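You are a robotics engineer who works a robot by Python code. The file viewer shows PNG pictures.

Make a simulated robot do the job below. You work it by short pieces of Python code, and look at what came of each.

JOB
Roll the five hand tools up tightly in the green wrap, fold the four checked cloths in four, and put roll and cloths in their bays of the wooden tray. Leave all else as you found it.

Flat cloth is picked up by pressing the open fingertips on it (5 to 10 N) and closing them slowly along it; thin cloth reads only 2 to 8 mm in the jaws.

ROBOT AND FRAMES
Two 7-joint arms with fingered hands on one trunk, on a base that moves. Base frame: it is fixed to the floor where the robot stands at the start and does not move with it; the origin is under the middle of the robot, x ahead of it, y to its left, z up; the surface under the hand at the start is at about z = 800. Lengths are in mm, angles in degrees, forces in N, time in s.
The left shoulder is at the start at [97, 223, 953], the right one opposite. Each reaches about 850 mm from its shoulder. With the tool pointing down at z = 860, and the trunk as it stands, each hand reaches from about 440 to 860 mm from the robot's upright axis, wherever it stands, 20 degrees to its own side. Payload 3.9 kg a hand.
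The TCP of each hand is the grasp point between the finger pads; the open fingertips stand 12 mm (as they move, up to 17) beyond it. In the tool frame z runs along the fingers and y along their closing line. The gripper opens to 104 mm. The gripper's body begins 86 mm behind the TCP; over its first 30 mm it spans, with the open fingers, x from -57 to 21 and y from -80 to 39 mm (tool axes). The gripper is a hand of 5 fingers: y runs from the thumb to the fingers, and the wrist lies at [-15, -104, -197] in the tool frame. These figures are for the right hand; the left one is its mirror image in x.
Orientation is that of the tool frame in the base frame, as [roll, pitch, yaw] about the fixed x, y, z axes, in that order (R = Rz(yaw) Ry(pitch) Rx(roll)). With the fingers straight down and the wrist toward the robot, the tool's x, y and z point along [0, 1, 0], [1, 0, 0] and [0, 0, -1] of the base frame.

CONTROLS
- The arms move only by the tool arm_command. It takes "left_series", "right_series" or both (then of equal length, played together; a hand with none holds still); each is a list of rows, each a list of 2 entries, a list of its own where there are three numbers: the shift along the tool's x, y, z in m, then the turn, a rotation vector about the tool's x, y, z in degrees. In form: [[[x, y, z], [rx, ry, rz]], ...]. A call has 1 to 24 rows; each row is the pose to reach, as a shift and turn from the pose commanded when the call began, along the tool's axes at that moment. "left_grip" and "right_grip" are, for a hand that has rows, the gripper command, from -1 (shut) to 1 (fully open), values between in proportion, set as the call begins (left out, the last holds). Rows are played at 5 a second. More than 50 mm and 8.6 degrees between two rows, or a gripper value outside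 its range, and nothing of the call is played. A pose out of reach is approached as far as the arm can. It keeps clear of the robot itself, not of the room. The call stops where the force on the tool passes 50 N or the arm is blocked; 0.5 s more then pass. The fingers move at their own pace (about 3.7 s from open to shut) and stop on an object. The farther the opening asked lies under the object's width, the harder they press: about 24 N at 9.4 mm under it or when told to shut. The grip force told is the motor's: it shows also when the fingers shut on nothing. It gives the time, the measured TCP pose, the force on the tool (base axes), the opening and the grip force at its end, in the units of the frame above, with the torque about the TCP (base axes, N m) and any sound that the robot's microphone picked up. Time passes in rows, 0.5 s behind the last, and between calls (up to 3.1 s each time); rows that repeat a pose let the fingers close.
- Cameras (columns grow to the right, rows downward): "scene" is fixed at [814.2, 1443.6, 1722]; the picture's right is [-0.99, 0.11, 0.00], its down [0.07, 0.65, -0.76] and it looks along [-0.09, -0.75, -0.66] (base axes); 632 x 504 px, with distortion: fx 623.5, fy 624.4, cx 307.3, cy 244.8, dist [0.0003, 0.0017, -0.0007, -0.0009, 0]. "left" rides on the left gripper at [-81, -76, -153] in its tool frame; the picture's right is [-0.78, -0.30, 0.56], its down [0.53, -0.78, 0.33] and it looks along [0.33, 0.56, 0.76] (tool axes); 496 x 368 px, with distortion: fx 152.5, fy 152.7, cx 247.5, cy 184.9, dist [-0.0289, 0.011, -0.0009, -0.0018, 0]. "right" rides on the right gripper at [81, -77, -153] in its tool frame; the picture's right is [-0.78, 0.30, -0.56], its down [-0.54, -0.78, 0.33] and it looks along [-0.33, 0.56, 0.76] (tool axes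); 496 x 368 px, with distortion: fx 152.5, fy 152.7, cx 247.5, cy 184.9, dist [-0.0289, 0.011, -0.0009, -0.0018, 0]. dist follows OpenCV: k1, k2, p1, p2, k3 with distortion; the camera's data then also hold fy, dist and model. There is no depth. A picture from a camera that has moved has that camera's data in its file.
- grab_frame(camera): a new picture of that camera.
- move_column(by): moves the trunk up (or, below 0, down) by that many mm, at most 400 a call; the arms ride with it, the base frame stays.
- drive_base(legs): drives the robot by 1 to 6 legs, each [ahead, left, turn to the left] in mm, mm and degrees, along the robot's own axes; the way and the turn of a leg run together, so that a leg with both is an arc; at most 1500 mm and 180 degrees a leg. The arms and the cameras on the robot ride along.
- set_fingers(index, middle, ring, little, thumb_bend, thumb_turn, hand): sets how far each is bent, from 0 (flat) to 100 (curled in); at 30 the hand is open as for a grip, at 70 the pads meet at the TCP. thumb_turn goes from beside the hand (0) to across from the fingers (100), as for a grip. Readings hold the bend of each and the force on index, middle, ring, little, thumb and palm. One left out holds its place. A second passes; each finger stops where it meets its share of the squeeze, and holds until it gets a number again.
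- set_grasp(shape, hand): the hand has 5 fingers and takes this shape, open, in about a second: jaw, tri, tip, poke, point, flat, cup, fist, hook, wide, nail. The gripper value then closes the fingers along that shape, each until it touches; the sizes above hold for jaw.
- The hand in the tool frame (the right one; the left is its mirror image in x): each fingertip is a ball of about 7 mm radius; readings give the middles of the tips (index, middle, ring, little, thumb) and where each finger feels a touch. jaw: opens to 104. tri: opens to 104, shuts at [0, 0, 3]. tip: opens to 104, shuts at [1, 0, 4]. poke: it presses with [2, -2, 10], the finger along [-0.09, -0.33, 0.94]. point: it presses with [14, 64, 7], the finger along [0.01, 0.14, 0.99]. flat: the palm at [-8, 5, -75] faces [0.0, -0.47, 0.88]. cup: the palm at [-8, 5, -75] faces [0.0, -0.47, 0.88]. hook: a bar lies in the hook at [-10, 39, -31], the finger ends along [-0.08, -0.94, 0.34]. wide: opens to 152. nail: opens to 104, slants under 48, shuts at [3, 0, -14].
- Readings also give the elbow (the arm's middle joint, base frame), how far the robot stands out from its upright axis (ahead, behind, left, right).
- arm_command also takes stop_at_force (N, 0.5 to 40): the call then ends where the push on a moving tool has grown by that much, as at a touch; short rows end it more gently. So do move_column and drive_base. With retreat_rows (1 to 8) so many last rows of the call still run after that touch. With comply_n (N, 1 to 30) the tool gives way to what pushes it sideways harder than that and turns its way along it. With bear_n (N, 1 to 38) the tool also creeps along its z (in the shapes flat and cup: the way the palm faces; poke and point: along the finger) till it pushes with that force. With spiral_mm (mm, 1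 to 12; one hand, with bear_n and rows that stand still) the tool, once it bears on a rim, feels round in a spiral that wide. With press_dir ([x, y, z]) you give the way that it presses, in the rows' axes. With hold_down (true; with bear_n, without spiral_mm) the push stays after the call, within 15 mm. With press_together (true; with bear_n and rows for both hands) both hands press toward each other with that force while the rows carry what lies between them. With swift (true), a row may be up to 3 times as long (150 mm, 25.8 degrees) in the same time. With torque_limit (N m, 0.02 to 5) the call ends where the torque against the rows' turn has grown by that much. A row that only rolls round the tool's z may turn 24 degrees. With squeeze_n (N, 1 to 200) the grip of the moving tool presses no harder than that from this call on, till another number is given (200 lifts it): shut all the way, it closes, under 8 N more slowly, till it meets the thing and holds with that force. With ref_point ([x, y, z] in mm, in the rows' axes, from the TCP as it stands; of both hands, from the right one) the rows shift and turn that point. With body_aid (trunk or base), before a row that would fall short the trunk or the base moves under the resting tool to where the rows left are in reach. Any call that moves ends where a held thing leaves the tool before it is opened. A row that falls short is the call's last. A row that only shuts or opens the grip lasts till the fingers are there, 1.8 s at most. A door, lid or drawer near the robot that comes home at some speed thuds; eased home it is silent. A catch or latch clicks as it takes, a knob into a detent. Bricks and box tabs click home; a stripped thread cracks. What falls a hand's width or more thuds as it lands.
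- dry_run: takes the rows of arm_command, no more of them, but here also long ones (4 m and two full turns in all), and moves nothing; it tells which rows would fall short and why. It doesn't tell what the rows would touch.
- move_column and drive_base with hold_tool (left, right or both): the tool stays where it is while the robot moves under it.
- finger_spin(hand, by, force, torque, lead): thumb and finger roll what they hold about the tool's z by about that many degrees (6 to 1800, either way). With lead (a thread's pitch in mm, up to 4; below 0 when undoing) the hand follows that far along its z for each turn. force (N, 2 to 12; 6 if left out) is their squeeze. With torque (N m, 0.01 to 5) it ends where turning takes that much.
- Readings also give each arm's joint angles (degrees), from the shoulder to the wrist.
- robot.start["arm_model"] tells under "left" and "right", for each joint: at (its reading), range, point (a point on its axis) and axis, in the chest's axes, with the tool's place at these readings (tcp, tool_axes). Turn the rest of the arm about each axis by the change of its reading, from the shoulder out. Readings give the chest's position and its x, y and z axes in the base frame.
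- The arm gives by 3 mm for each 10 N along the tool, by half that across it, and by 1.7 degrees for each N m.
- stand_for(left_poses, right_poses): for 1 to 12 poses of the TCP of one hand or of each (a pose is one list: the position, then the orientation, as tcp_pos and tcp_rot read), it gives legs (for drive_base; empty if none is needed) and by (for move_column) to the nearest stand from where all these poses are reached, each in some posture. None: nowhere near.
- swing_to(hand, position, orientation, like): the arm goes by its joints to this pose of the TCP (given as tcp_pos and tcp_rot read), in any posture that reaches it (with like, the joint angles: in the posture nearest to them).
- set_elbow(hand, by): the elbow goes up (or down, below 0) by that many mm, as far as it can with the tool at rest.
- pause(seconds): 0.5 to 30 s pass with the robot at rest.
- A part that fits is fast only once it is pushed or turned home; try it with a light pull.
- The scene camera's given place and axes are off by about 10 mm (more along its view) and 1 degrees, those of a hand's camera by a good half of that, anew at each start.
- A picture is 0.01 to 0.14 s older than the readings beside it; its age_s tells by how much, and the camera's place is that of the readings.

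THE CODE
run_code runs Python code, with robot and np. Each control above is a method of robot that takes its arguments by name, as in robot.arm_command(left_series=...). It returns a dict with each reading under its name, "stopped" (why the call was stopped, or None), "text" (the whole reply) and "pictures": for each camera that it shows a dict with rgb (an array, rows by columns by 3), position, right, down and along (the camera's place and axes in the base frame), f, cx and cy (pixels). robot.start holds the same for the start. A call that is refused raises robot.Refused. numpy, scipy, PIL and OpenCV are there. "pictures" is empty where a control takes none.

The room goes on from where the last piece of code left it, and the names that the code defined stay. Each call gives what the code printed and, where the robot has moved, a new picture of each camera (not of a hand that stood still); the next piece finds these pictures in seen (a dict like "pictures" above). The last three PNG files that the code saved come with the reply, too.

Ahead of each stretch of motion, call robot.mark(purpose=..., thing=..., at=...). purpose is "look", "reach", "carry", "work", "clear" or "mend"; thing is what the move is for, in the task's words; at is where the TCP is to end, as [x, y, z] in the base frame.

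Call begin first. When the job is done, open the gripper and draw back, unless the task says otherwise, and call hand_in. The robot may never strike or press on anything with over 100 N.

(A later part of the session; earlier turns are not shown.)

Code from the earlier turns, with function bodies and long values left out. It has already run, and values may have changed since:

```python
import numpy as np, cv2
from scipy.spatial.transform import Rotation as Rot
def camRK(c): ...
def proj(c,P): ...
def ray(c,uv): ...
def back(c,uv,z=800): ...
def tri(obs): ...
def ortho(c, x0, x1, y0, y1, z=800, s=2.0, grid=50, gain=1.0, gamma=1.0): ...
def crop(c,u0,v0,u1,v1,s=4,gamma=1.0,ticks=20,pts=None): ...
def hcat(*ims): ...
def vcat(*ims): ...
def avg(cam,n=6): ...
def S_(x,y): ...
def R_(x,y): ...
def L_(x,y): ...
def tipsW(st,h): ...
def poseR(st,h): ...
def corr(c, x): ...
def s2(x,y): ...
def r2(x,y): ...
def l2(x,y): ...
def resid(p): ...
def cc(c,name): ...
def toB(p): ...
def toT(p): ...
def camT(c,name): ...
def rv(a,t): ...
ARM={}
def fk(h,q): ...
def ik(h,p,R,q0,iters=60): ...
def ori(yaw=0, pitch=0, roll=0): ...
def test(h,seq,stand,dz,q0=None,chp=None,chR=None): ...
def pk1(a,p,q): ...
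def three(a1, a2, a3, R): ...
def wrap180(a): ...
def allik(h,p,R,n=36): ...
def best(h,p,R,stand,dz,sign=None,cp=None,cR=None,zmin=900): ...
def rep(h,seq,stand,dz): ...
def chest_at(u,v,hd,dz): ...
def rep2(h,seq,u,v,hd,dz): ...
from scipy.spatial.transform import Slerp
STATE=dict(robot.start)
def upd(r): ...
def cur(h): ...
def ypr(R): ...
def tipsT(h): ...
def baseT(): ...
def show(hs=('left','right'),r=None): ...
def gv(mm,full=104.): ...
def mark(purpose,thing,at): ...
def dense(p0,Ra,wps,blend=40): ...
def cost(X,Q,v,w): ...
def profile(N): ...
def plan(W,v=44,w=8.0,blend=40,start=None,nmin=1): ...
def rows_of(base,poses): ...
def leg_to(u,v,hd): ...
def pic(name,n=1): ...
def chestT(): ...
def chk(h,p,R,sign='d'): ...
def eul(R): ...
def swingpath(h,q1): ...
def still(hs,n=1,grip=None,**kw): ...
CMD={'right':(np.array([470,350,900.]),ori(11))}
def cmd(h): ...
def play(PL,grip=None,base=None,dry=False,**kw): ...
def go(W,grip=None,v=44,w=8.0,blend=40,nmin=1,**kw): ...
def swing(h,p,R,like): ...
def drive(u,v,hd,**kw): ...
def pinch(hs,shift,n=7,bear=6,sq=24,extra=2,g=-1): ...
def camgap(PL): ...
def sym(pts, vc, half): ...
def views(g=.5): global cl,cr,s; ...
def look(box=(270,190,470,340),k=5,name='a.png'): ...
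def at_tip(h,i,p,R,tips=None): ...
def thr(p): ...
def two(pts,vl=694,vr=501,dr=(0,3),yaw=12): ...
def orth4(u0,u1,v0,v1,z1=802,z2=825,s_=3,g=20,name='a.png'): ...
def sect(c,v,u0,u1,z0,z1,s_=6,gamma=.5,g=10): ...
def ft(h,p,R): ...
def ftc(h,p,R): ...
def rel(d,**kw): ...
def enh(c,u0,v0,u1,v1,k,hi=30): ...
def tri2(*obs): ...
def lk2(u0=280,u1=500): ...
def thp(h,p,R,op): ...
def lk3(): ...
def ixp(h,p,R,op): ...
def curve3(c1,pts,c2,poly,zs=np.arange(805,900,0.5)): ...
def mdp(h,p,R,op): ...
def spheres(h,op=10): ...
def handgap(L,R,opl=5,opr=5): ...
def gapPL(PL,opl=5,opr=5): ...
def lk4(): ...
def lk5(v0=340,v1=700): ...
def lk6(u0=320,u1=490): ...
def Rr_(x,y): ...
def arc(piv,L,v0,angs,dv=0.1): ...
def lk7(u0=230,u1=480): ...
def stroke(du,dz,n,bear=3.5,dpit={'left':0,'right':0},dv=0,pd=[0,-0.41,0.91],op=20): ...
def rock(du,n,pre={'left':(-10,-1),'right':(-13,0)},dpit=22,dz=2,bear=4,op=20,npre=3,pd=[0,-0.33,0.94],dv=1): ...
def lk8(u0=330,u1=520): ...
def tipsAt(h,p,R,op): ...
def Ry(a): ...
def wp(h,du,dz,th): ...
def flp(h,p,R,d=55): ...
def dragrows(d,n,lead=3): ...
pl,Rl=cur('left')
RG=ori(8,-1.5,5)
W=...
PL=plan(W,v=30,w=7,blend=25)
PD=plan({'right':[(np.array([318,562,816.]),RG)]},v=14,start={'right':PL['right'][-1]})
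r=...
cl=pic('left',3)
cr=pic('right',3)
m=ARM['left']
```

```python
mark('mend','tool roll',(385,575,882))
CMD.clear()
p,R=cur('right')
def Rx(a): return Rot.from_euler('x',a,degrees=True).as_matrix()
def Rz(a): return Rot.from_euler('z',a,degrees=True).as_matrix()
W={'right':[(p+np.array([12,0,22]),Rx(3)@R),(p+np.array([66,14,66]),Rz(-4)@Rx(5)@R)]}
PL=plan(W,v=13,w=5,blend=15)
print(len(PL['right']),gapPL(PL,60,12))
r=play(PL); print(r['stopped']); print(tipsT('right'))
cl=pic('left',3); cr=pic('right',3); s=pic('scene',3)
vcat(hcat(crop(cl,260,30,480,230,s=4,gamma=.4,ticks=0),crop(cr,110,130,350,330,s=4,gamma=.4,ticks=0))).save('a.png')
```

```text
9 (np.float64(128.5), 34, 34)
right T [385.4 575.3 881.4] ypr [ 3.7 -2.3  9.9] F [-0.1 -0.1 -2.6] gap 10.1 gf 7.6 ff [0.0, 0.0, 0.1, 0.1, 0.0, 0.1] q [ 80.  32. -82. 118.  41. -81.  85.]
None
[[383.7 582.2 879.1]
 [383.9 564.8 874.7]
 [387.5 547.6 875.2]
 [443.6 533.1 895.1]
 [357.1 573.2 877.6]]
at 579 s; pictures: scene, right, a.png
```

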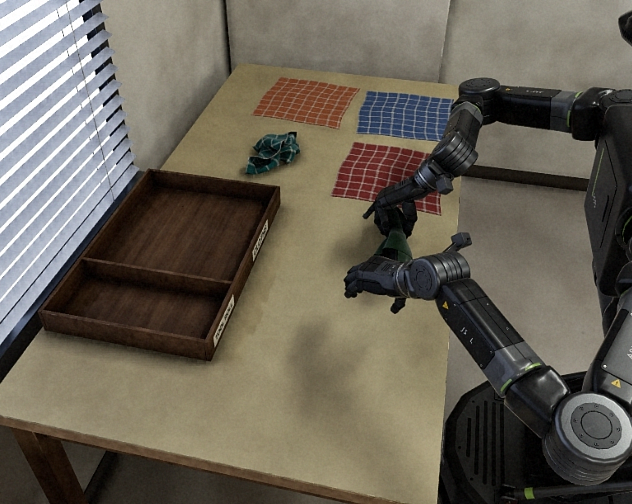

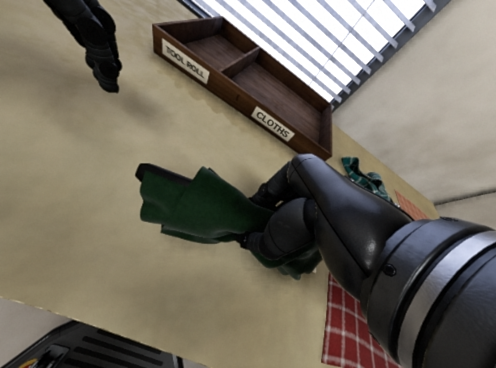

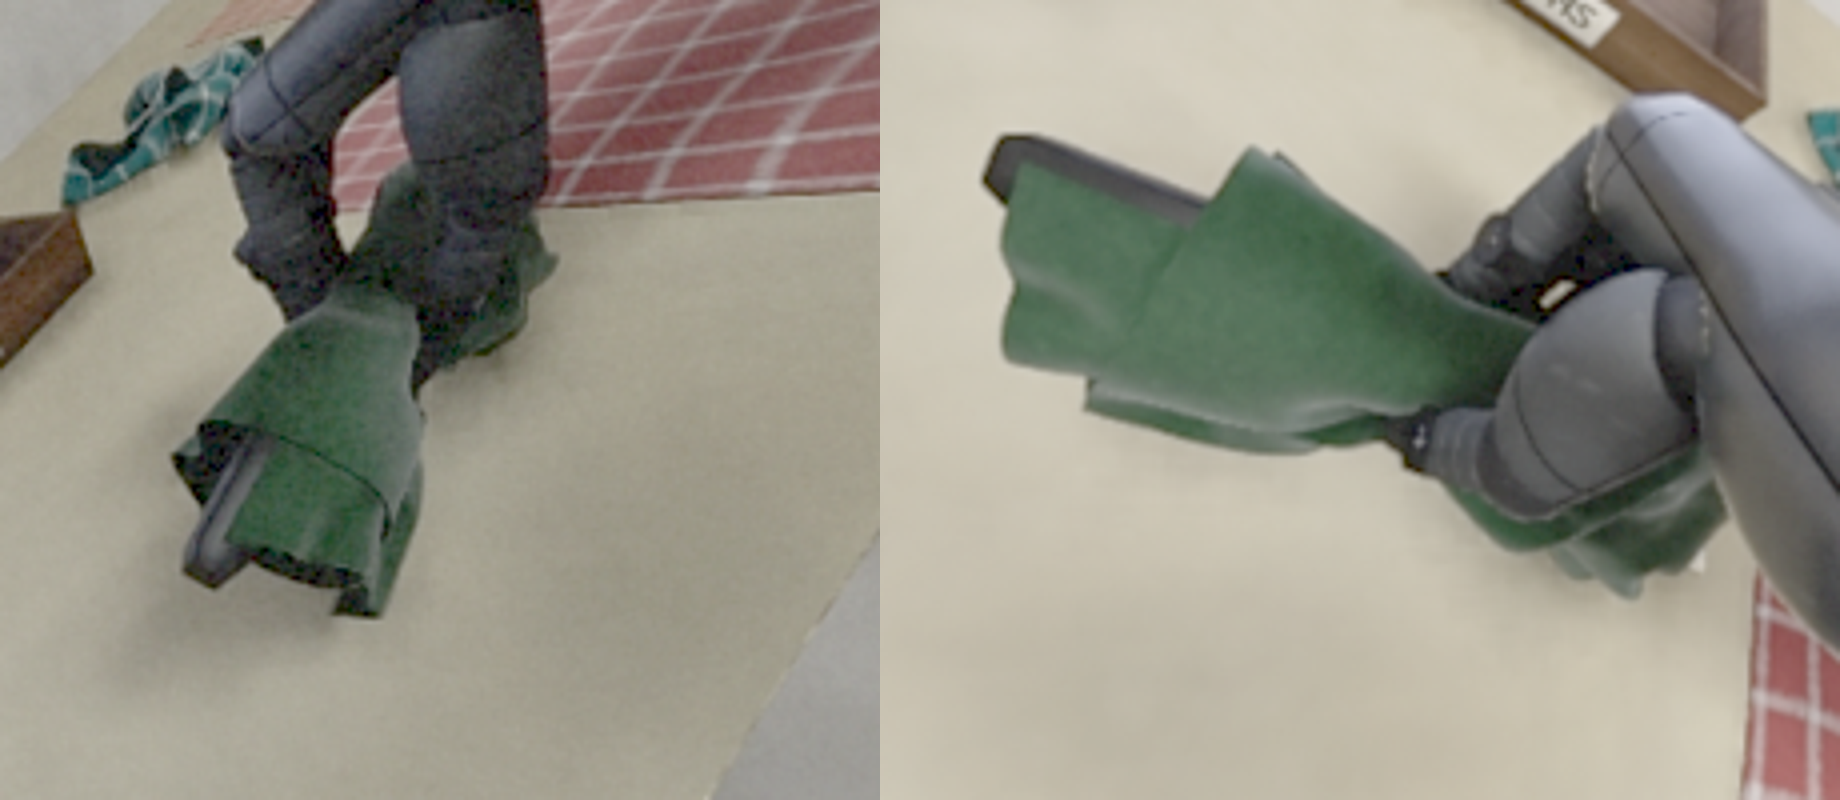

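```python
p,R=cmd('right')
for th in (30,45,55,65):
    for u in (420,460,500):
        print(th,u,chk('right',(u,570,822),Ry(th)@Rx(-4)@R))
print(STATE['right_fingertips'])
```

```text
30 420 (43, array([ 90.,  21., -96.,  82.,  82., -72.,  62.]), array([ 259.,  275., 1084.]))
30 460 (39, array([ 88.,  17., -92.,  70.,  82., -73.,  53.]), array([ 265.,  299., 1074.]))
30 500 (33, array([ 87.,  11., -87.,  54.,  82., -75.,  44.]), array([ 270.,  334., 1066.]))
45 420 (37, array([  92.,   14., -100.,   63.,  101.,  -78.,   48.]), array([ 270.,  315., 1092.]))
45 460 (30, array([ 89.,   7., -95.,  46.,  99., -82.,  38.]), array([ 273.,  355., 1078.]))
45 500 None
55 420 (29, array([  92.,    7., -106.,   47.,  114.,  -84.,   38.]), array([ 275.,  355., 1090.]))
55 460 None
55 500 None
65 420 (15, array([  89.,   -6., -118.,   18.,  131.,  -97.,   24.]), array([ 268.,  430., 1068.]))
65 460 None
65 500 None
[[6.6, -1.3, 3.4], [-11.3, -2.4, 4.7], [-28.4, 0.1, 1.3], [-43.2, 55.8, -19.2], [-0.7, -28.5, 2.6]]
at 579 s; pictures: none, as the robot has not moved
```

```python
mark('mend','tool roll',(418,570,822))
p,R=cmd('right')
R1=Ry(22)@Rx(-5)@R
PL=plan({'right':[(np.array([398,572,846.]),Ry(16)@Rx(-3)@R),(np.array([422,570,823.]),R1)]},v=14,w=5,blend=15,start={'right':(p,R)})
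r=play(PL,stop_at_force=6); print(r['stopped']); print(tipsT('right'))
p,R=cur('right')
rows=[]
for i in range(10):
    f=(i+1)/10
    Rn=Ry(-20*f)@R
    rows.append((p+np.array([17*f,0,1.0]),Rn))
q,Rn=rows[-1]
P2=plan({'right':[(q+np.array([0,0,30]),Rn),(np.array([415,505,905.]),ori(18,-6,6))]},v=22,w=7,blend=20,start={'right':(q,Rn)})
CMD.clear()
r=play({'right':rows+P2['right']},grip={'right':gv(78)})
cl=pic('left',3); cr=pic('right',3); s=pic('scene',3)
vcat(hcat(ortho(cl,330,520,400,700,z=812,s=3,gamma=.4,grid=20),ortho(cr,330,520,400,700,z=812,s=3,gamma=.4,grid=20)),hcat(crop(cl,260,30,480,230,s=4,gamma=.4,ticks=0),crop(cr,90,110,330,310,s=4,gamma=.4,ticks=0))).save('a.png')
```

```text
right T [422.3 569.7 820.5] ypr [ 4.  20.2  6.5] F [ 0.  -0.1 -0.6] gap 9.8 gf 8.1 ff [0.0, 0.0, 0.1, 0.0, 0.1, 0.0] q [ 80.  24. -82.  90.  63. -79.  65.]
None
[[421.2 577.1 818.3]
 [418.8 558.7 815.7]
 [422.8 541.6 816.2]
 [482.6 528.6 814.6]
 [395.  568.2 826.7]]
right T [415.  505.2 905.1] ypr [18.3 -6.2  5.7] F [-0.3 -0.4 -0.2] gap 75.6 gf 0.0 ff [0.1, 0.0, 0.0, 0.1, 0.0, 0.1] q [ 84.  46. -81. 117.  50. -65.  60.]
at 586 s; pictures: scene, right, a.png
```

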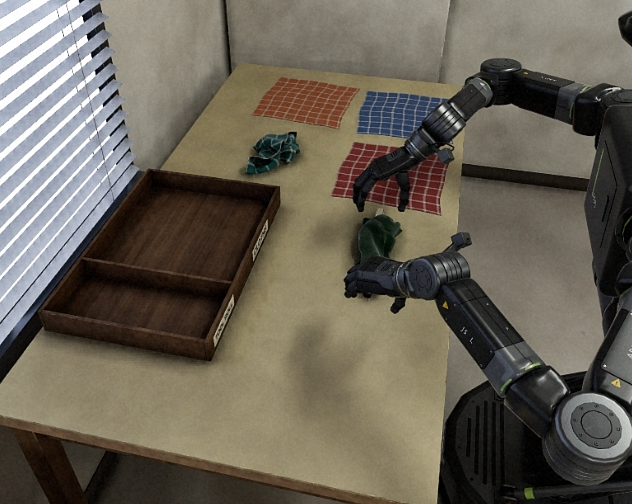

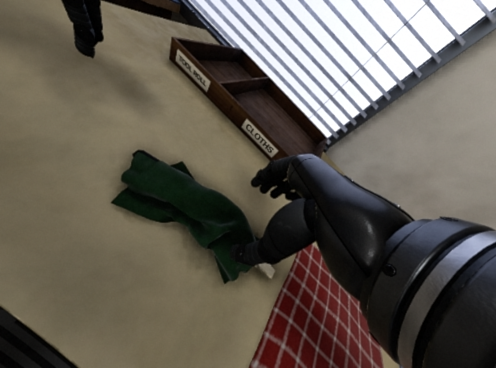

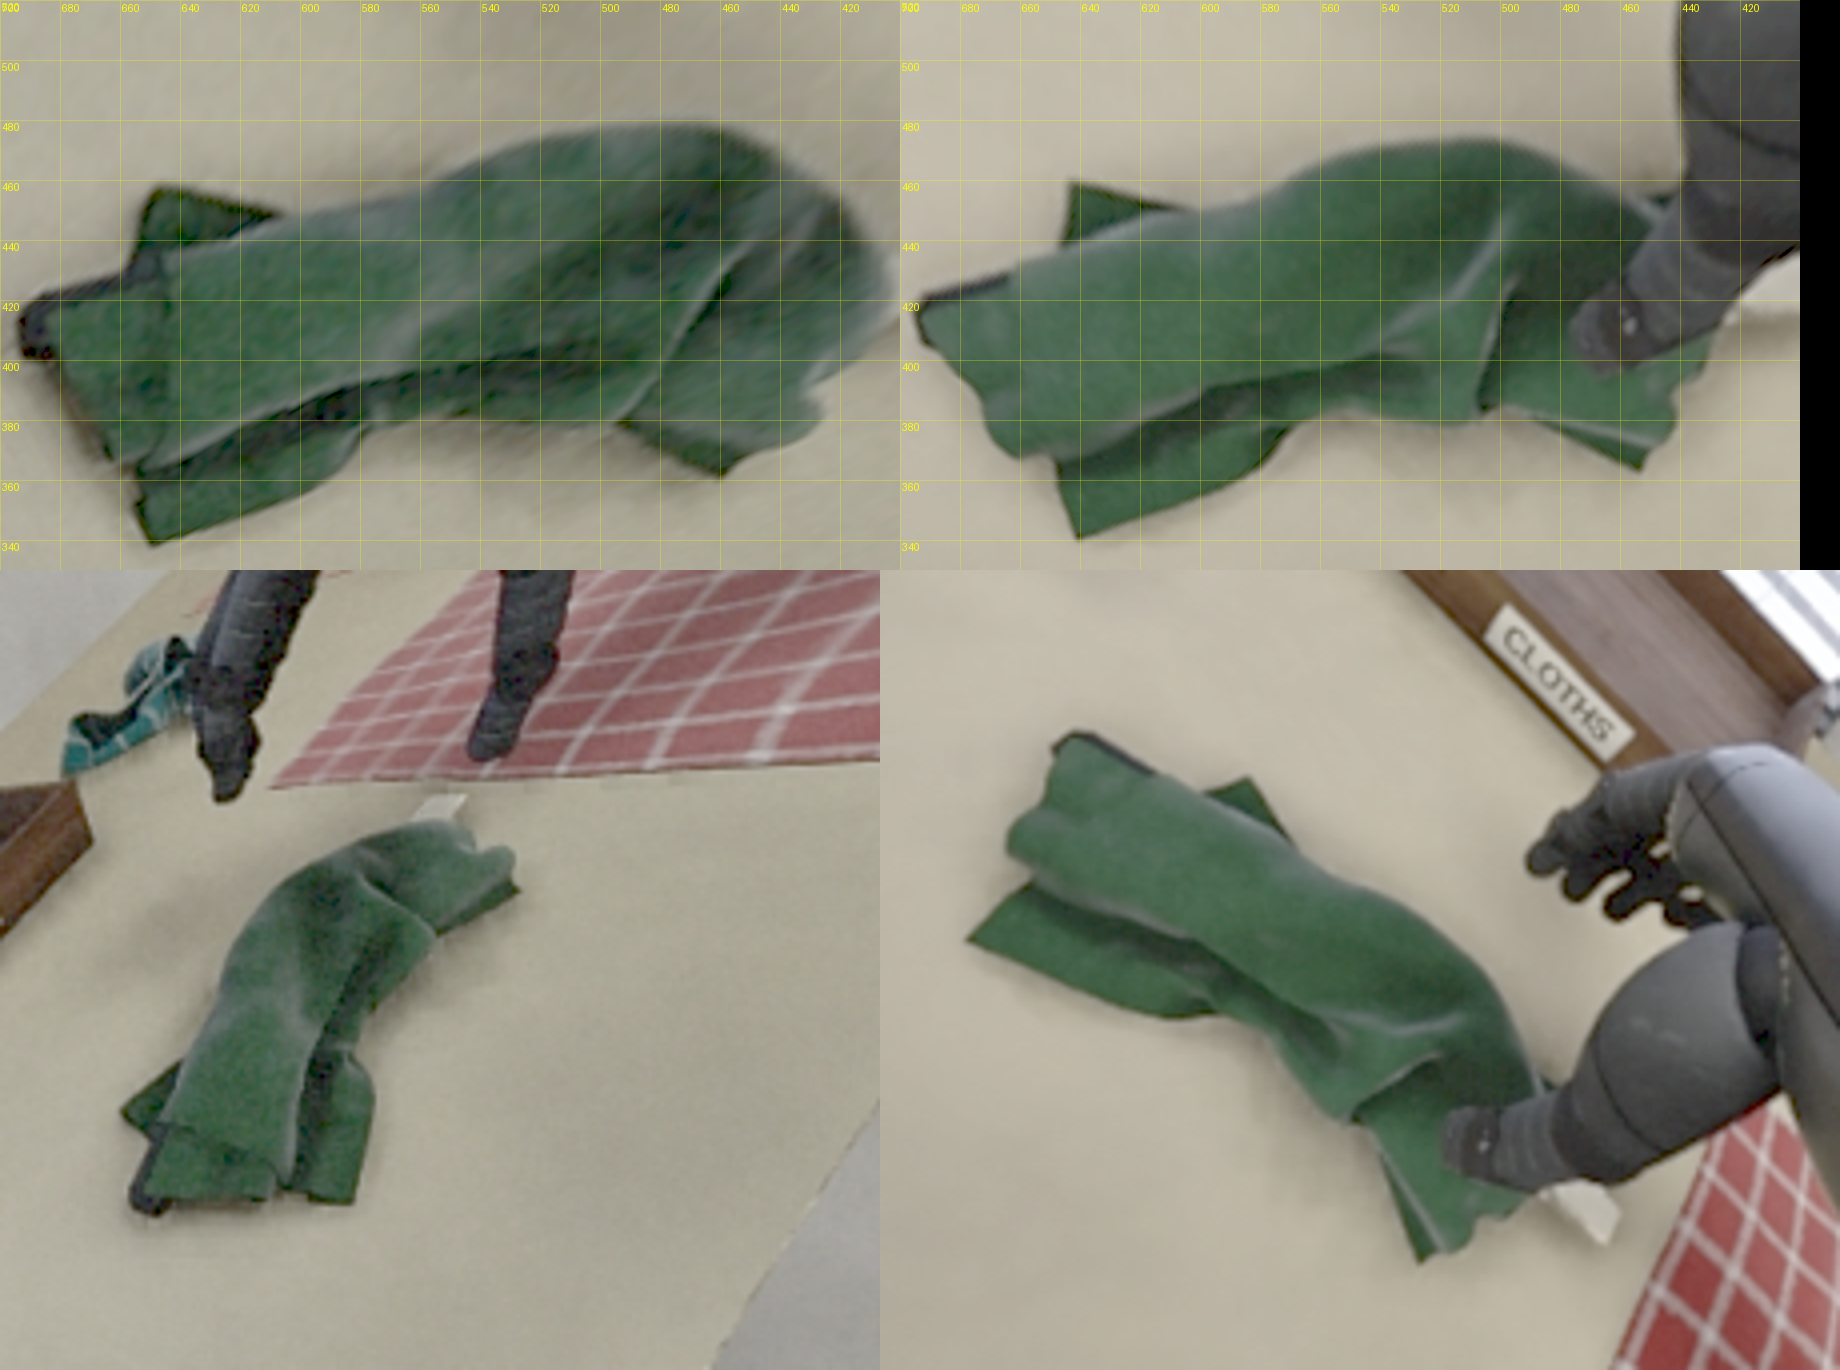

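```python
mark('mend','green wrap',(360,445,825))
RL=ori(-20,-38,0); RR=ori(20,-38,0); op=37
W={'left':[thp('left',(345,680,880),ori(-24,-25,-4),50),thp('left',(348,634,840),RL,op),thp('left',(353,631,813),RL,op)],
   'right':[thp('right',(365,470,880),ori(20,-25,3),55),thp('right',(368,461,842),RR,op),thp('right',(373,462,814),RR,op)]}
PL=plan(W,v=26,w=7,blend=20,start={h:cmd(h) for h in W})
print(len(PL['left']),gapPL(PL,45,45))
r=play(PL,dry=True)
if 'every row is in reach' in r['text'] and gapPL(PL,45,45)[0]>15:
    r=play(PL,grip={'left':gv(37),'right':gv(37)}); print(tipsT('left')[[0,1,4]],tipsT('right')[[0,1,4]])
    CMD.clear()
    r=play(dragrows({'left':(-36,16),'right':(-42,-24)},8),bear_n=3.5,press_dir=[0,-0.616,0.788])
    print(tipsT('left')[[0,1,4]],tipsT('right')[[0,1,4]])
    lk7(280,500)
```

```text
10 (np.float64(68.6), 34, 34)
dry 10 every row is in reach
left fingertips at the last pose, as now bent (base frame): [[567.0, 456.0, 852.0], [577.0, 470.0, 852.0], [587.0, 484.0, 855.0], [591.0, 499.0, 866.0], [524.0, 498.0, 806.0]]
right fingertips at the last pose, as now bent (base frame): [[555.0, 332.0, 858.0], [556.0, 315.0, 858.0], [555.0, 298.0, 862.0], [547.0, 283.0, 874.0], [481.0, 323.0, 802.0]]
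left T [370.7 625.6 831.8] ypr [-20.2 -37.7  -0. ] F [-0.2 -0.4  0.7] gap 37.8 gf 0.0 ff [0.1, 0.1, 0.0, 0.0, 0.1, 0.0] q [ 35.  35. -67. 126. -23. -61.  67.]
right T [390.8 468.4 833.2] ypr [ 19.9 -38.    0.3] F [-1.  -0.4 -1.3] gap 36.4 gf 0.0 ff [0.0, 0.1, 0.1, 0.0, 0.0, 0.0] q [ 51.  58. -81. 127. -24. -49.  89.]
[[389.9 612.1 843.4]
 [395.4 628.5 844.5]
 [353.  631.9 813.3]] [[410.6 481.2 846.8]
 [416.2 465.8 846. ]
 [373.1 462.4 815.2]]
left T [334.  641.8 828.8] ypr [-20.2 -37.8   0.1] F [ 0.8 -0.7  5.2] gap 38.1 gf 0.1 ff [0.1, 0.0, 0.1, 0.1, 0.0, 0.1] q [ 30.  39. -67. 132. -27. -62.  68.]
right T [349.1 445.  827.3] ypr [ 20.  -38.3   0.3] F [0.1 0.3 5.3] gap 36.0 gf 0.1 ff [0.0, 0.0, 0.0, 0.1, 0.0, 0.0] q [ 44.  64. -80. 132. -32. -49.  93.]
[[353.2 628.4 840.4]
 [358.7 644.8 841.6]
 [316.3 648.1 810.3]] [[368.8 457.9 841. ]
 [373.1 441.6 839.4]
 [332.7 439.1 809.6]]
at 592 s; pictures: scene, right, left, a.png
```

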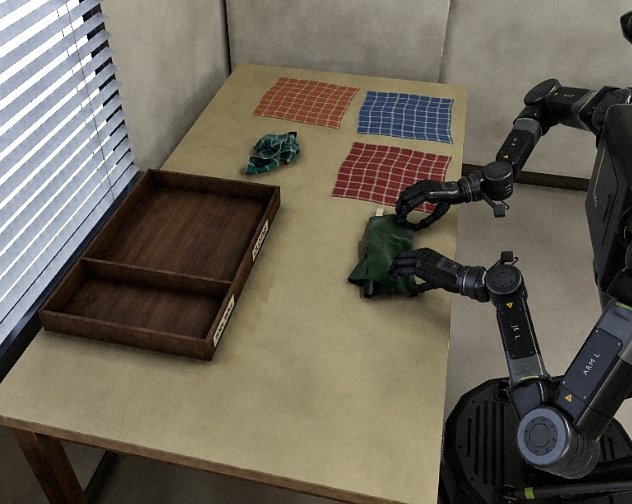

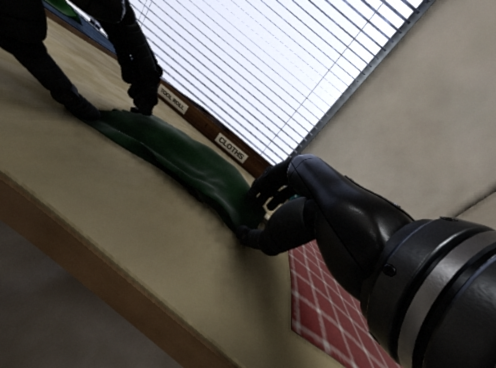

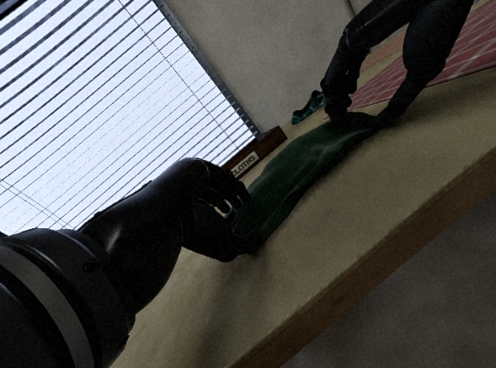

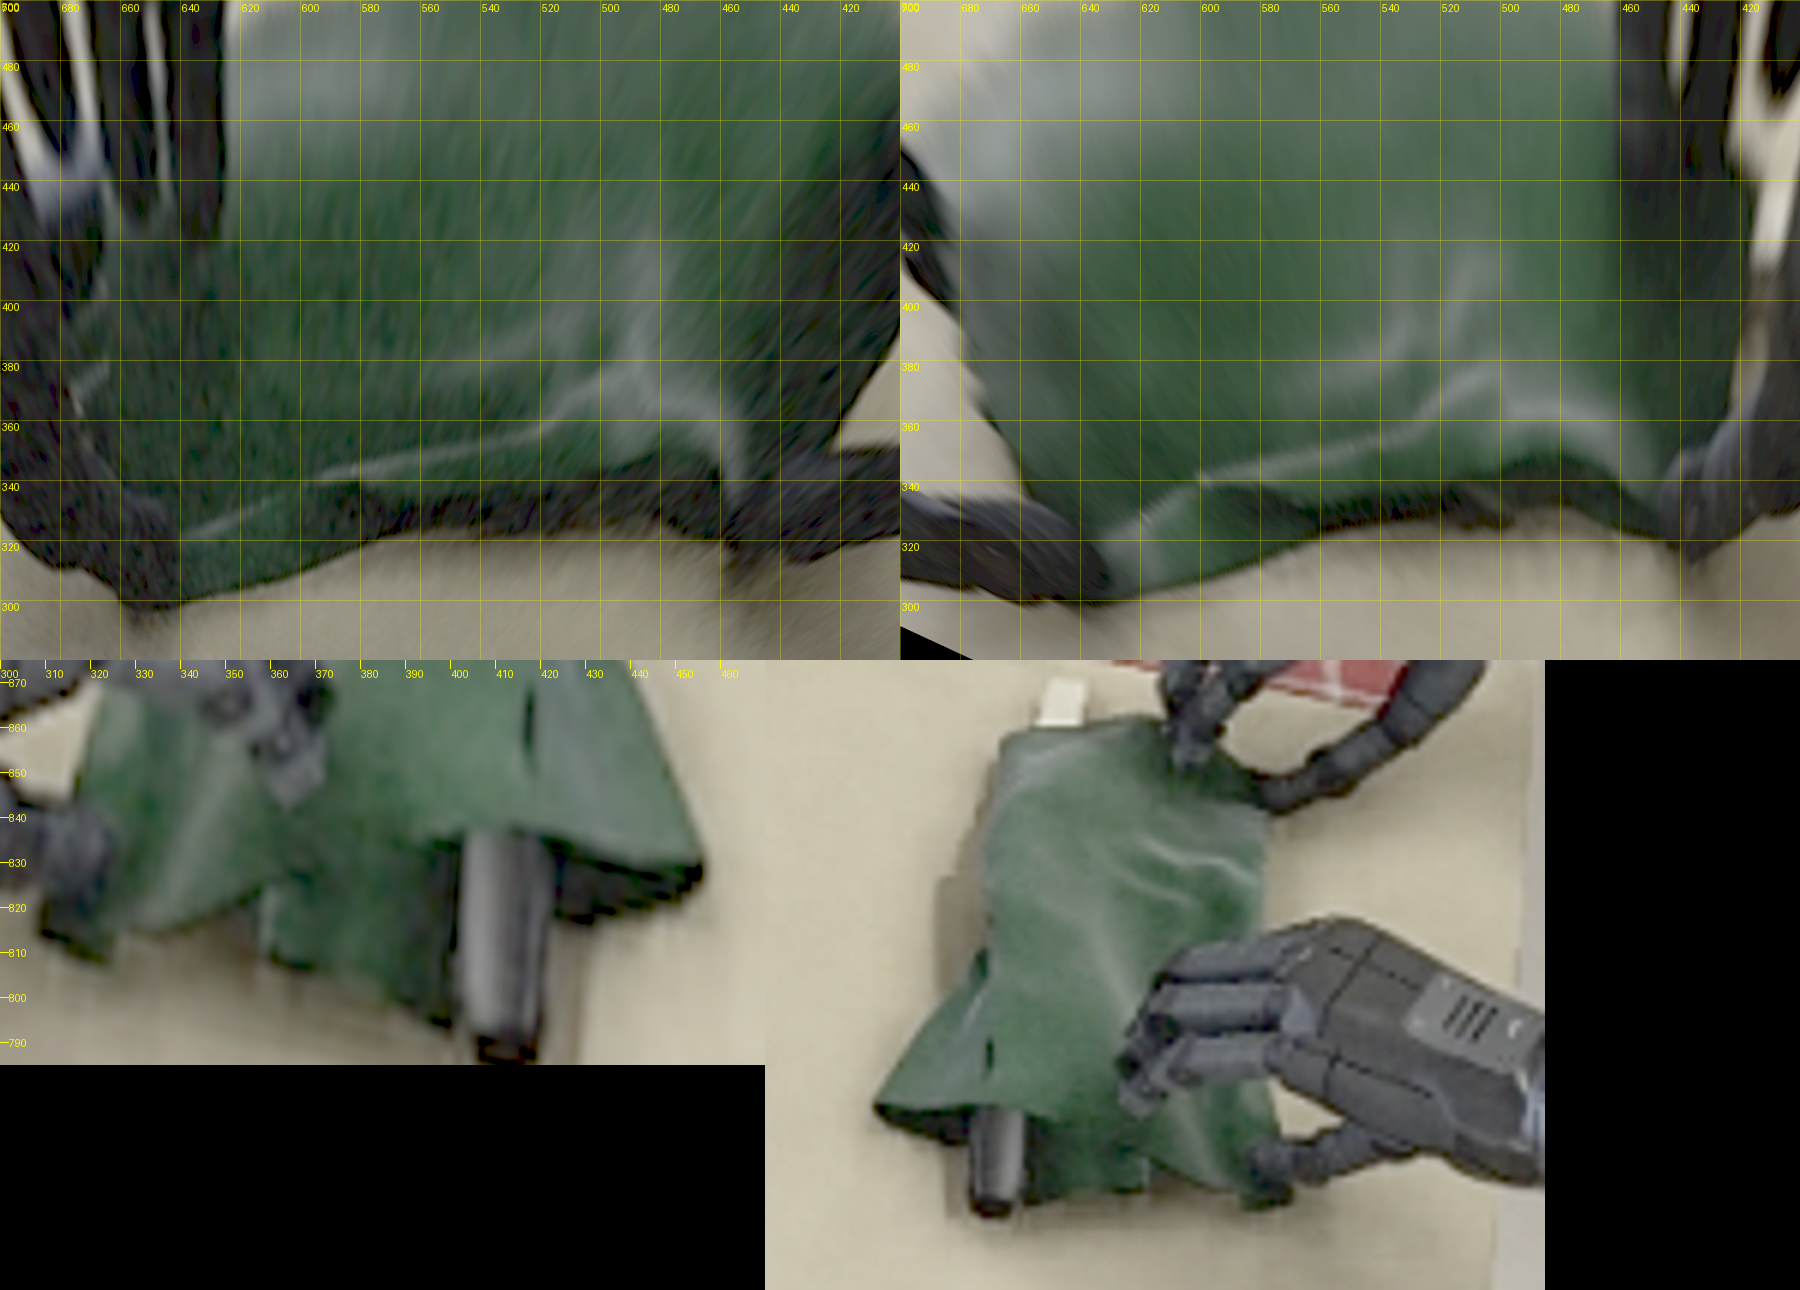

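```python
def thumbroll(d,Rend,n,op,bear=3.5):
    PL={}
    for h,x in d.items():
        p,R=cur(h); tip=p+R@np.array([0,-(op/2+8),3.]); sl=Slerp([0,1],Rot.from_matrix([R,Rend[h]])); rows=[]
        for f in profile(n)[0]:
            Rn=sl(min(1,max(0,f))).as_matrix(); g=min(1,f*1.35)
            rows.append((tip+np.array([x[0],x[1],0.])*g-Rn@np.array([0,-(op/2+8),3.]),Rn))
        PL[h]=rows
    h=next(iter(d)); pd=(cur(h)[1].T@np.array([0,0,-1.])); pd[0]=0
    CMD.clear(); return PL,list(map(float,pd/np.linalg.norm(pd)))
PL,pd=thumbroll({'left':(-17,2),'right':(-18,0)},{'left':ori(-18,-2,-4),'right':ori(18,-2,4)},9,37)
print(pd,gapPL(PL,37,37))
r=play(PL,bear_n=4,press_dir=pd)
print(tipsT('left')); print(tipsT('right'))
lk7(270,490)
```

```text
[0.0, -0.6129070536529767, 0.7901550123756902] (np.float64(69.3), 34, 34)
left T [325.8 642.1 815.6] ypr [-18.2  -1.9  -3.9] F [-0.3  0.1  0.4] gap 29.4 gf 1.4 ff [0.1, 0.0, 0.1, 0.0, 0.0, 0.1] q [ 46.  31. -59. 126.  25. -87.  54.]
right T [339.  445.7 813.7] ypr [18.1 -2.1  3.6] F [ 0.  -0.7  3.1] gap 29.4 gf 1.1 ff [0.2, 0.0, 0.0, 0.0, 0.0, 0.0] q [ 68.  58. -82. 128.  38. -62.  62.]
[[342.6 630.  813.7]
 [349.2 645.4 812.1]
 [350.2 663.  814.4]
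 [357.5 677.7 825.6]
 [305.7 648.5 811.9]]
[[355.6 457.7 811.3]
 [363.6 442.  810. ]
 [363.  423.1 812.1]
 [369.6 409.8 823.9]
 [317.8 439.3 810.3]]
at 595 s; pictures: scene, right, left, a.png
```

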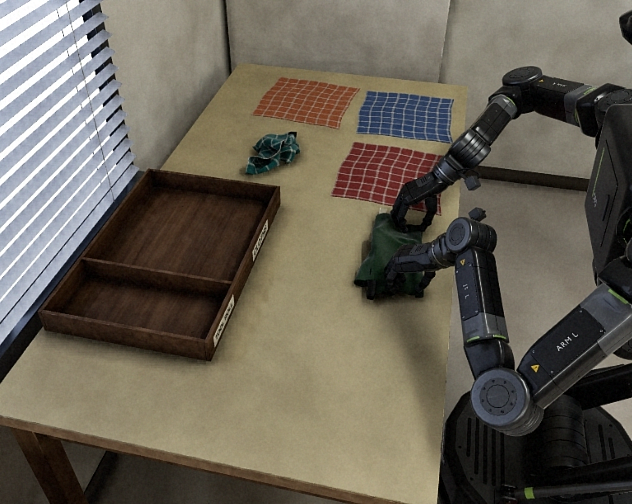

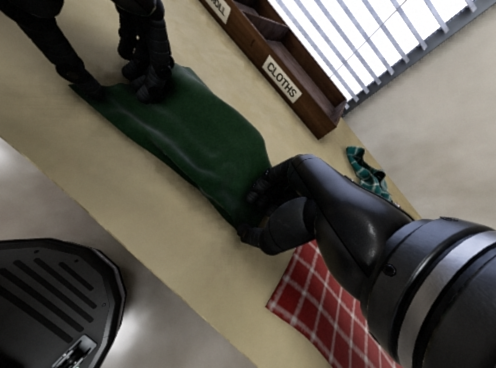

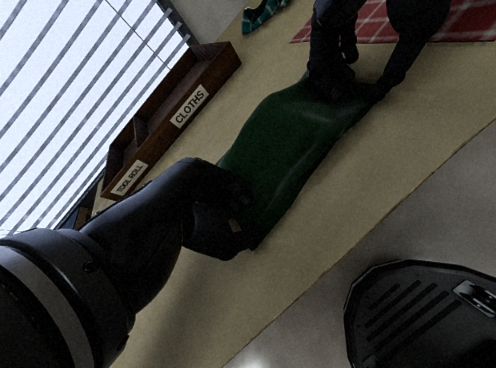

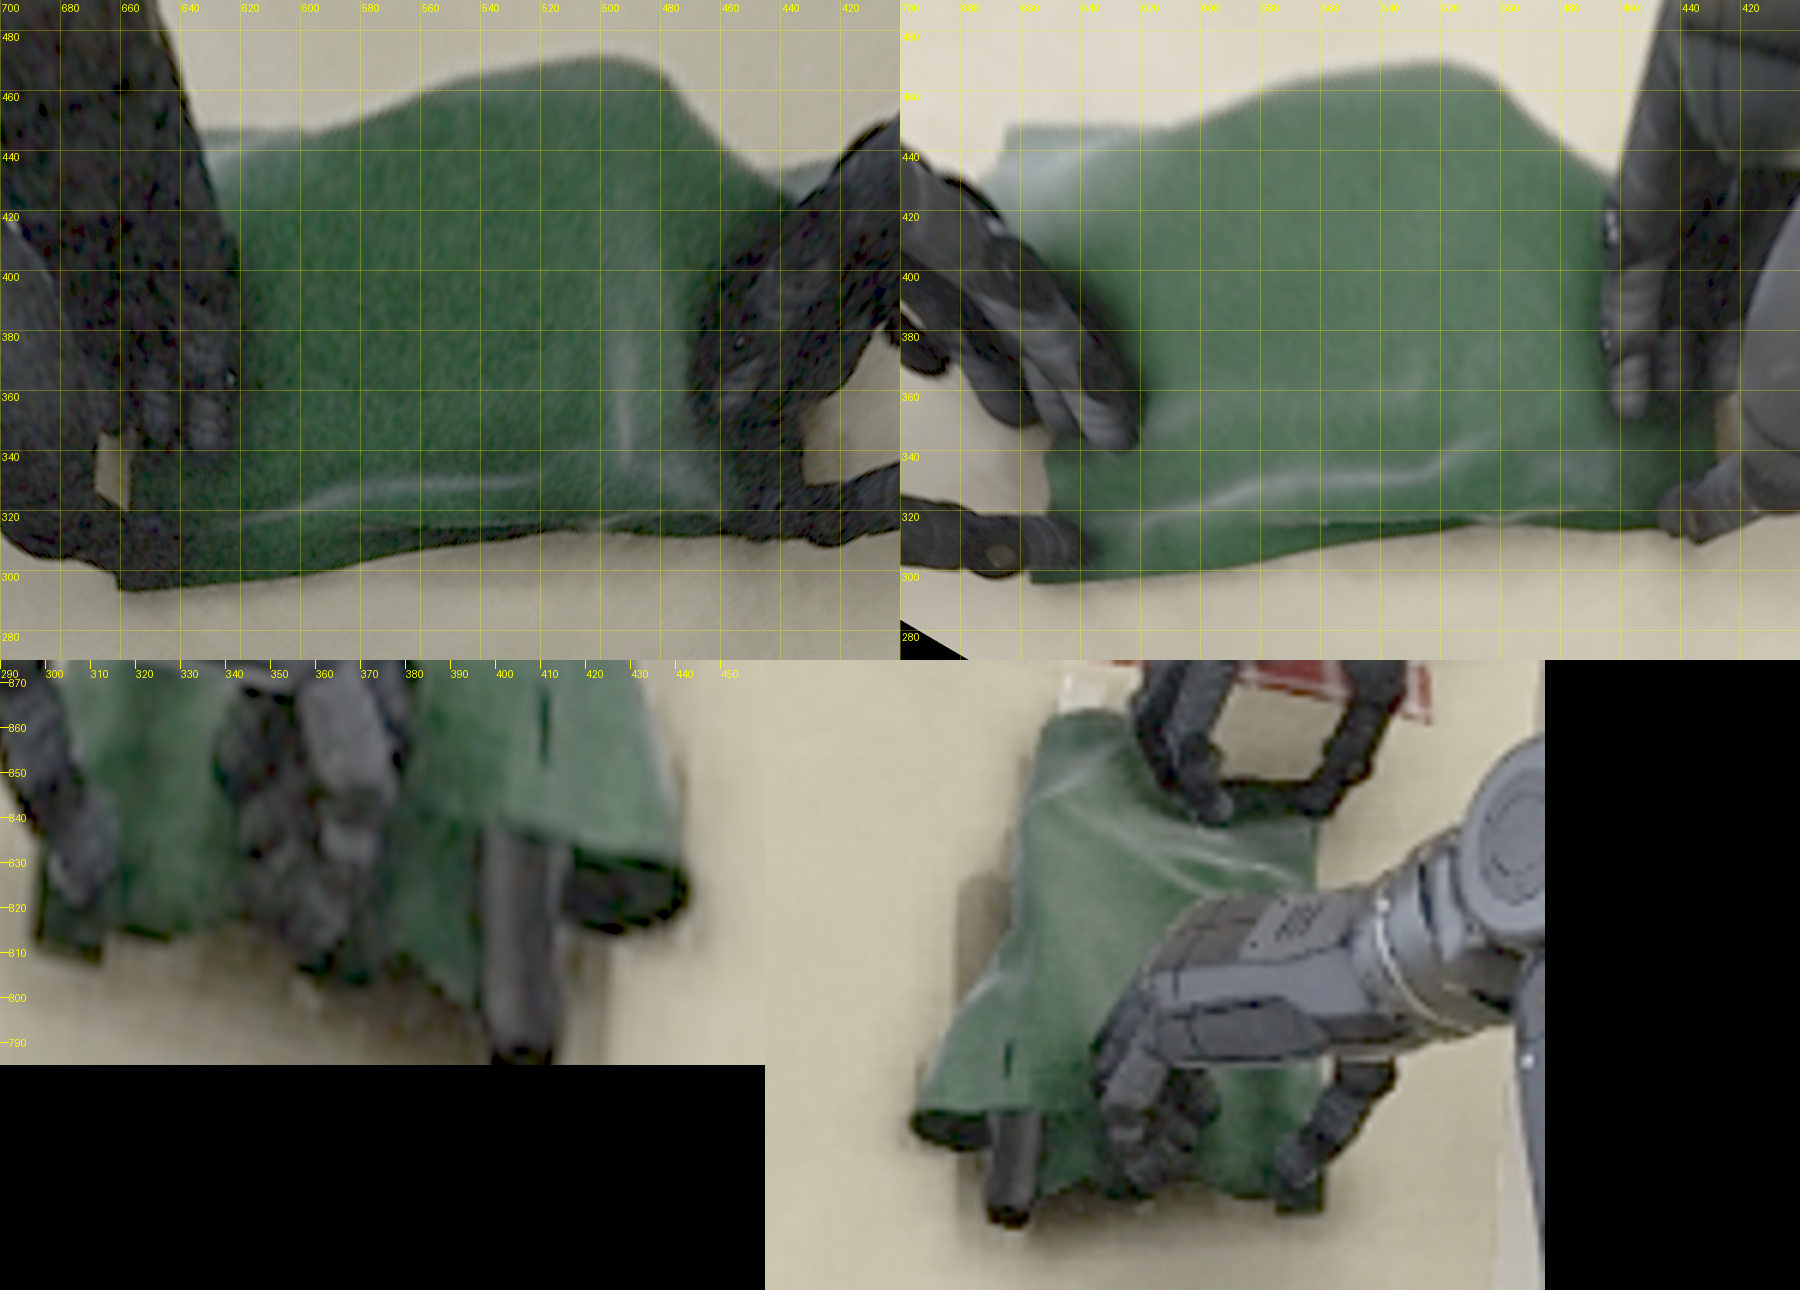

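```python
mark('mend','green wrap',(345,448,813))
r=still(['left','right'],3,bear_n=7); CMD.clear()
print(tipsT('left')[[0,1,4]],tipsT('right')[[0,1,4]])
if max(tipsT('left')[[1,4],2].max(),tipsT('right')[[1,4],2].max())<811:
    r=pinch(['left','right'],9,n=6,bear=7,sq=14,extra=2)
lk7(270,490)
```

```text
left T [325.2 642.  813.9] ypr [-18.2  -2.   -3.9] F [-0.4  0.3  6.8] gap 28.0 gf 0.4 ff [0.0, 0.1, 0.0, 0.1, 0.0, 0.0] q [ 46.  31. -60. 126.  25. -87.  54.]
right T [338.3 446.1 813.1] ypr [18.1 -2.1  3.6] F [-1.2 -0.5  7.7] gap 27.3 gf 0.1 ff [0.1, 0.0, 0.1, 0.0, 0.0, 0.1] q [ 68.  58. -82. 128.  38. -62.  62.]
[[342.3 629.7 811.5]
 [347.7 646.4 811.3]
 [305.  648.7 811. ]] [[353.8 458.  809.9]
 [361.9 441.9 809.4]
 [318.4 440.4 809.5]]
at 596 s; pictures: scene, a.png
```

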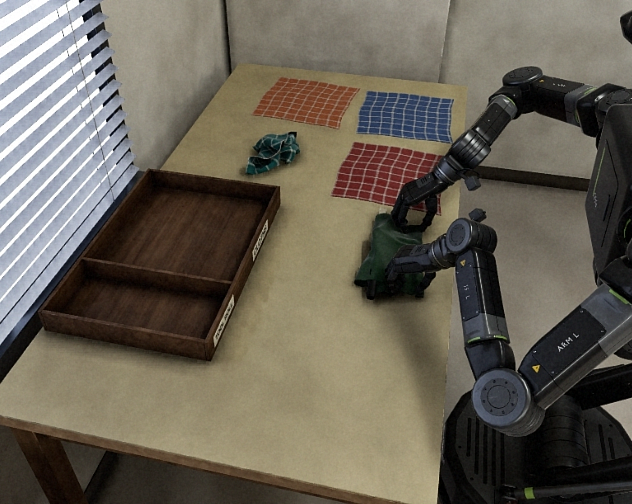

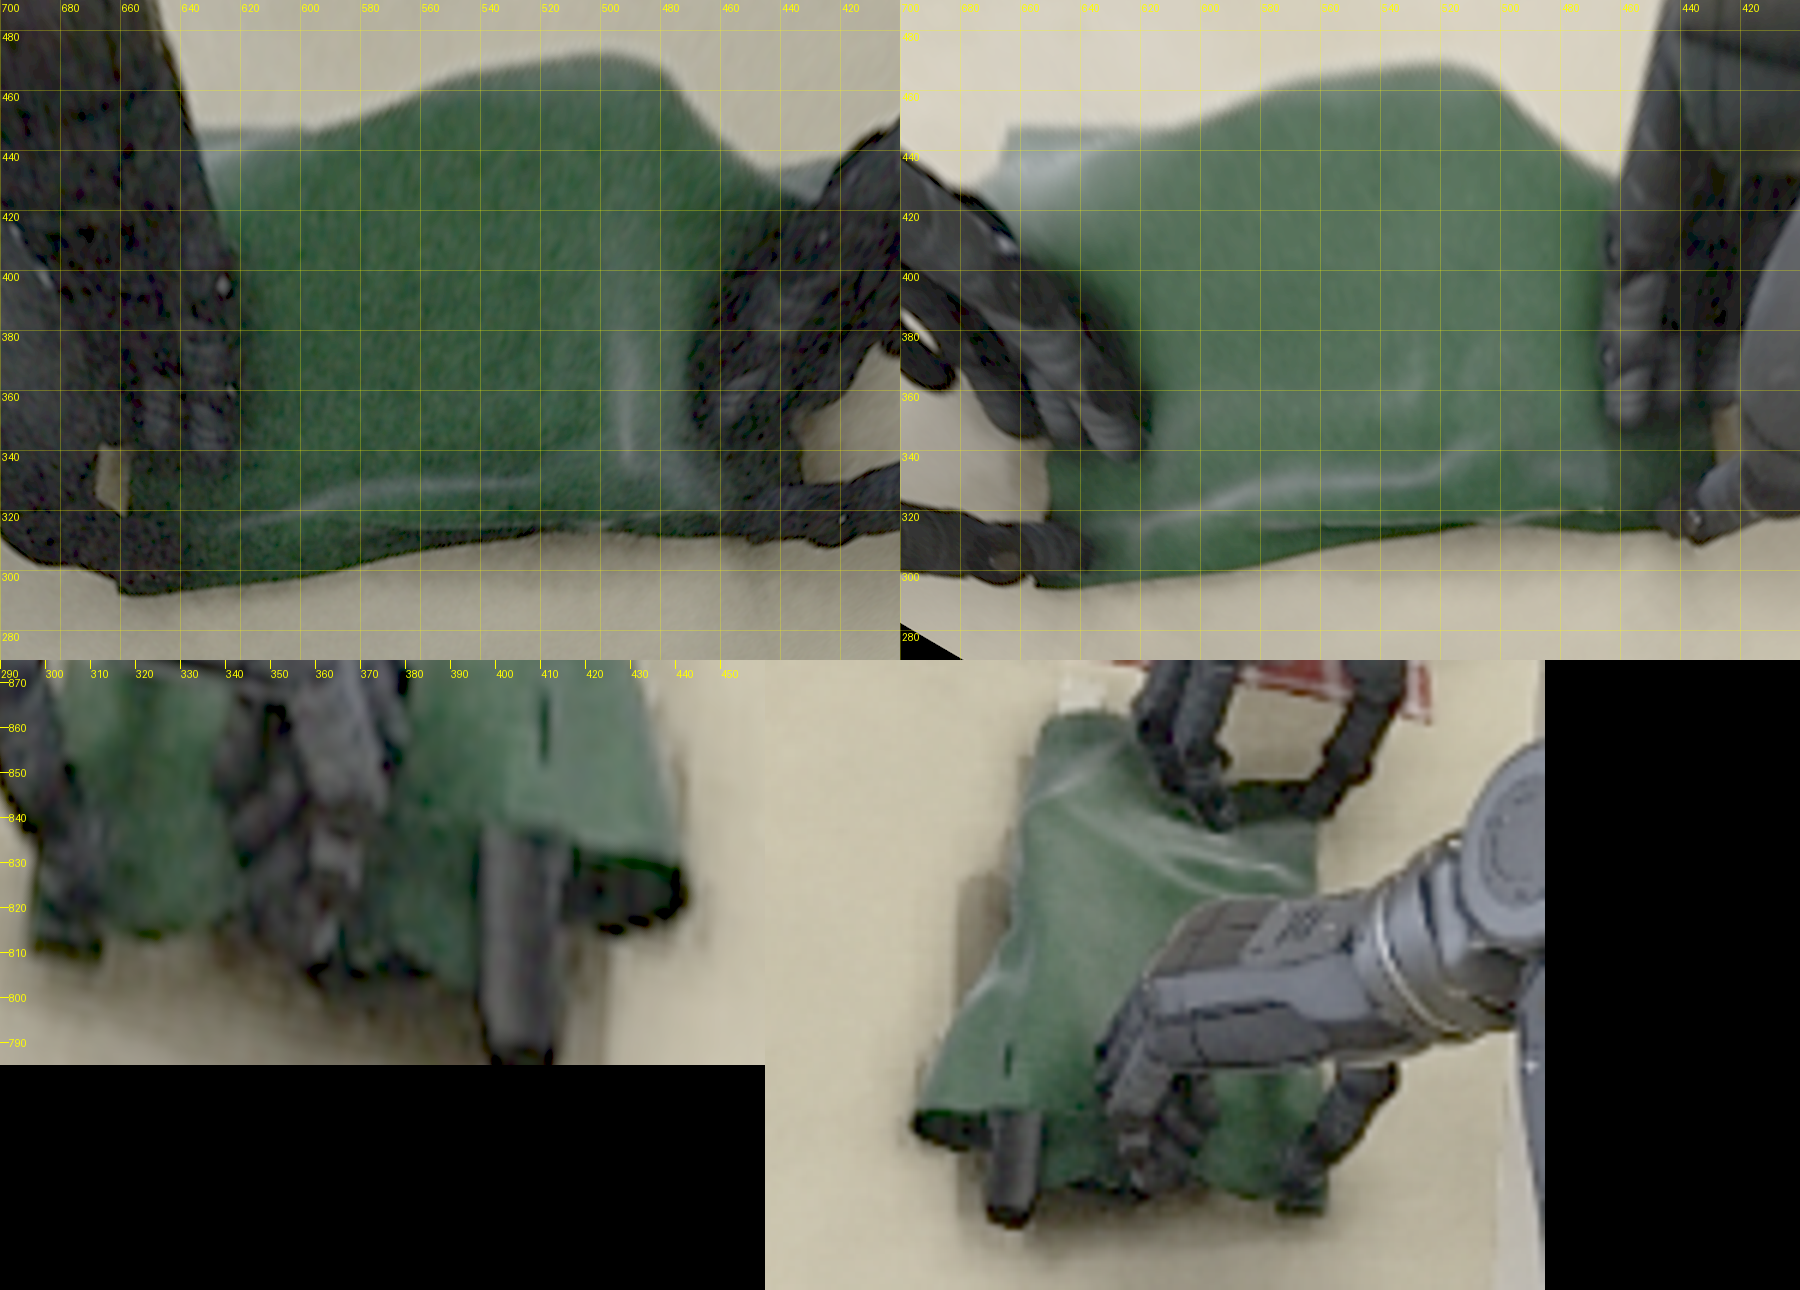

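```python
r=pinch(['left','right'],7,n=5,bear=7,sq=14,extra=2)
lk7(270,490)
```

```text
left T [332.9 639.  811.5] ypr [-18.2  -2.4  -3.9] F [ 0.4 -0.5  7.8] gap 8.0 gf 13.9 ff [0.0, 0.0, 0.0, 0.1, 0.0, 0.0] q [ 46.  30. -60. 124.  24. -86.  54.]
right T [345.1 448.6 811. ] ypr [18.2 -2.2  3.6] F [-0.4 -0.8  8. ] gap 8.8 gf 13.5 ff [0.0, 0.0, 0.1, 0.0, 0.1, 0.0] q [ 68.  57. -82. 126.  38. -61.  62.]
[[-5.8, 7.9, 3.4], [11.5, 8.7, 2.5], [27.6, 6.1, 0.1], [43.3, 7.8, -12.0], [-0.4, -1.2, 0.1]]
[[5.8, 7.8, 2.4], [-10.5, 8.9, 2.1], [-27.5, 4.8, -0.1], [-42.9, 7.1, -12.4], [1.5, -4.7, -0.3]]
at 598 s; pictures: scene, right, left, a.png
```

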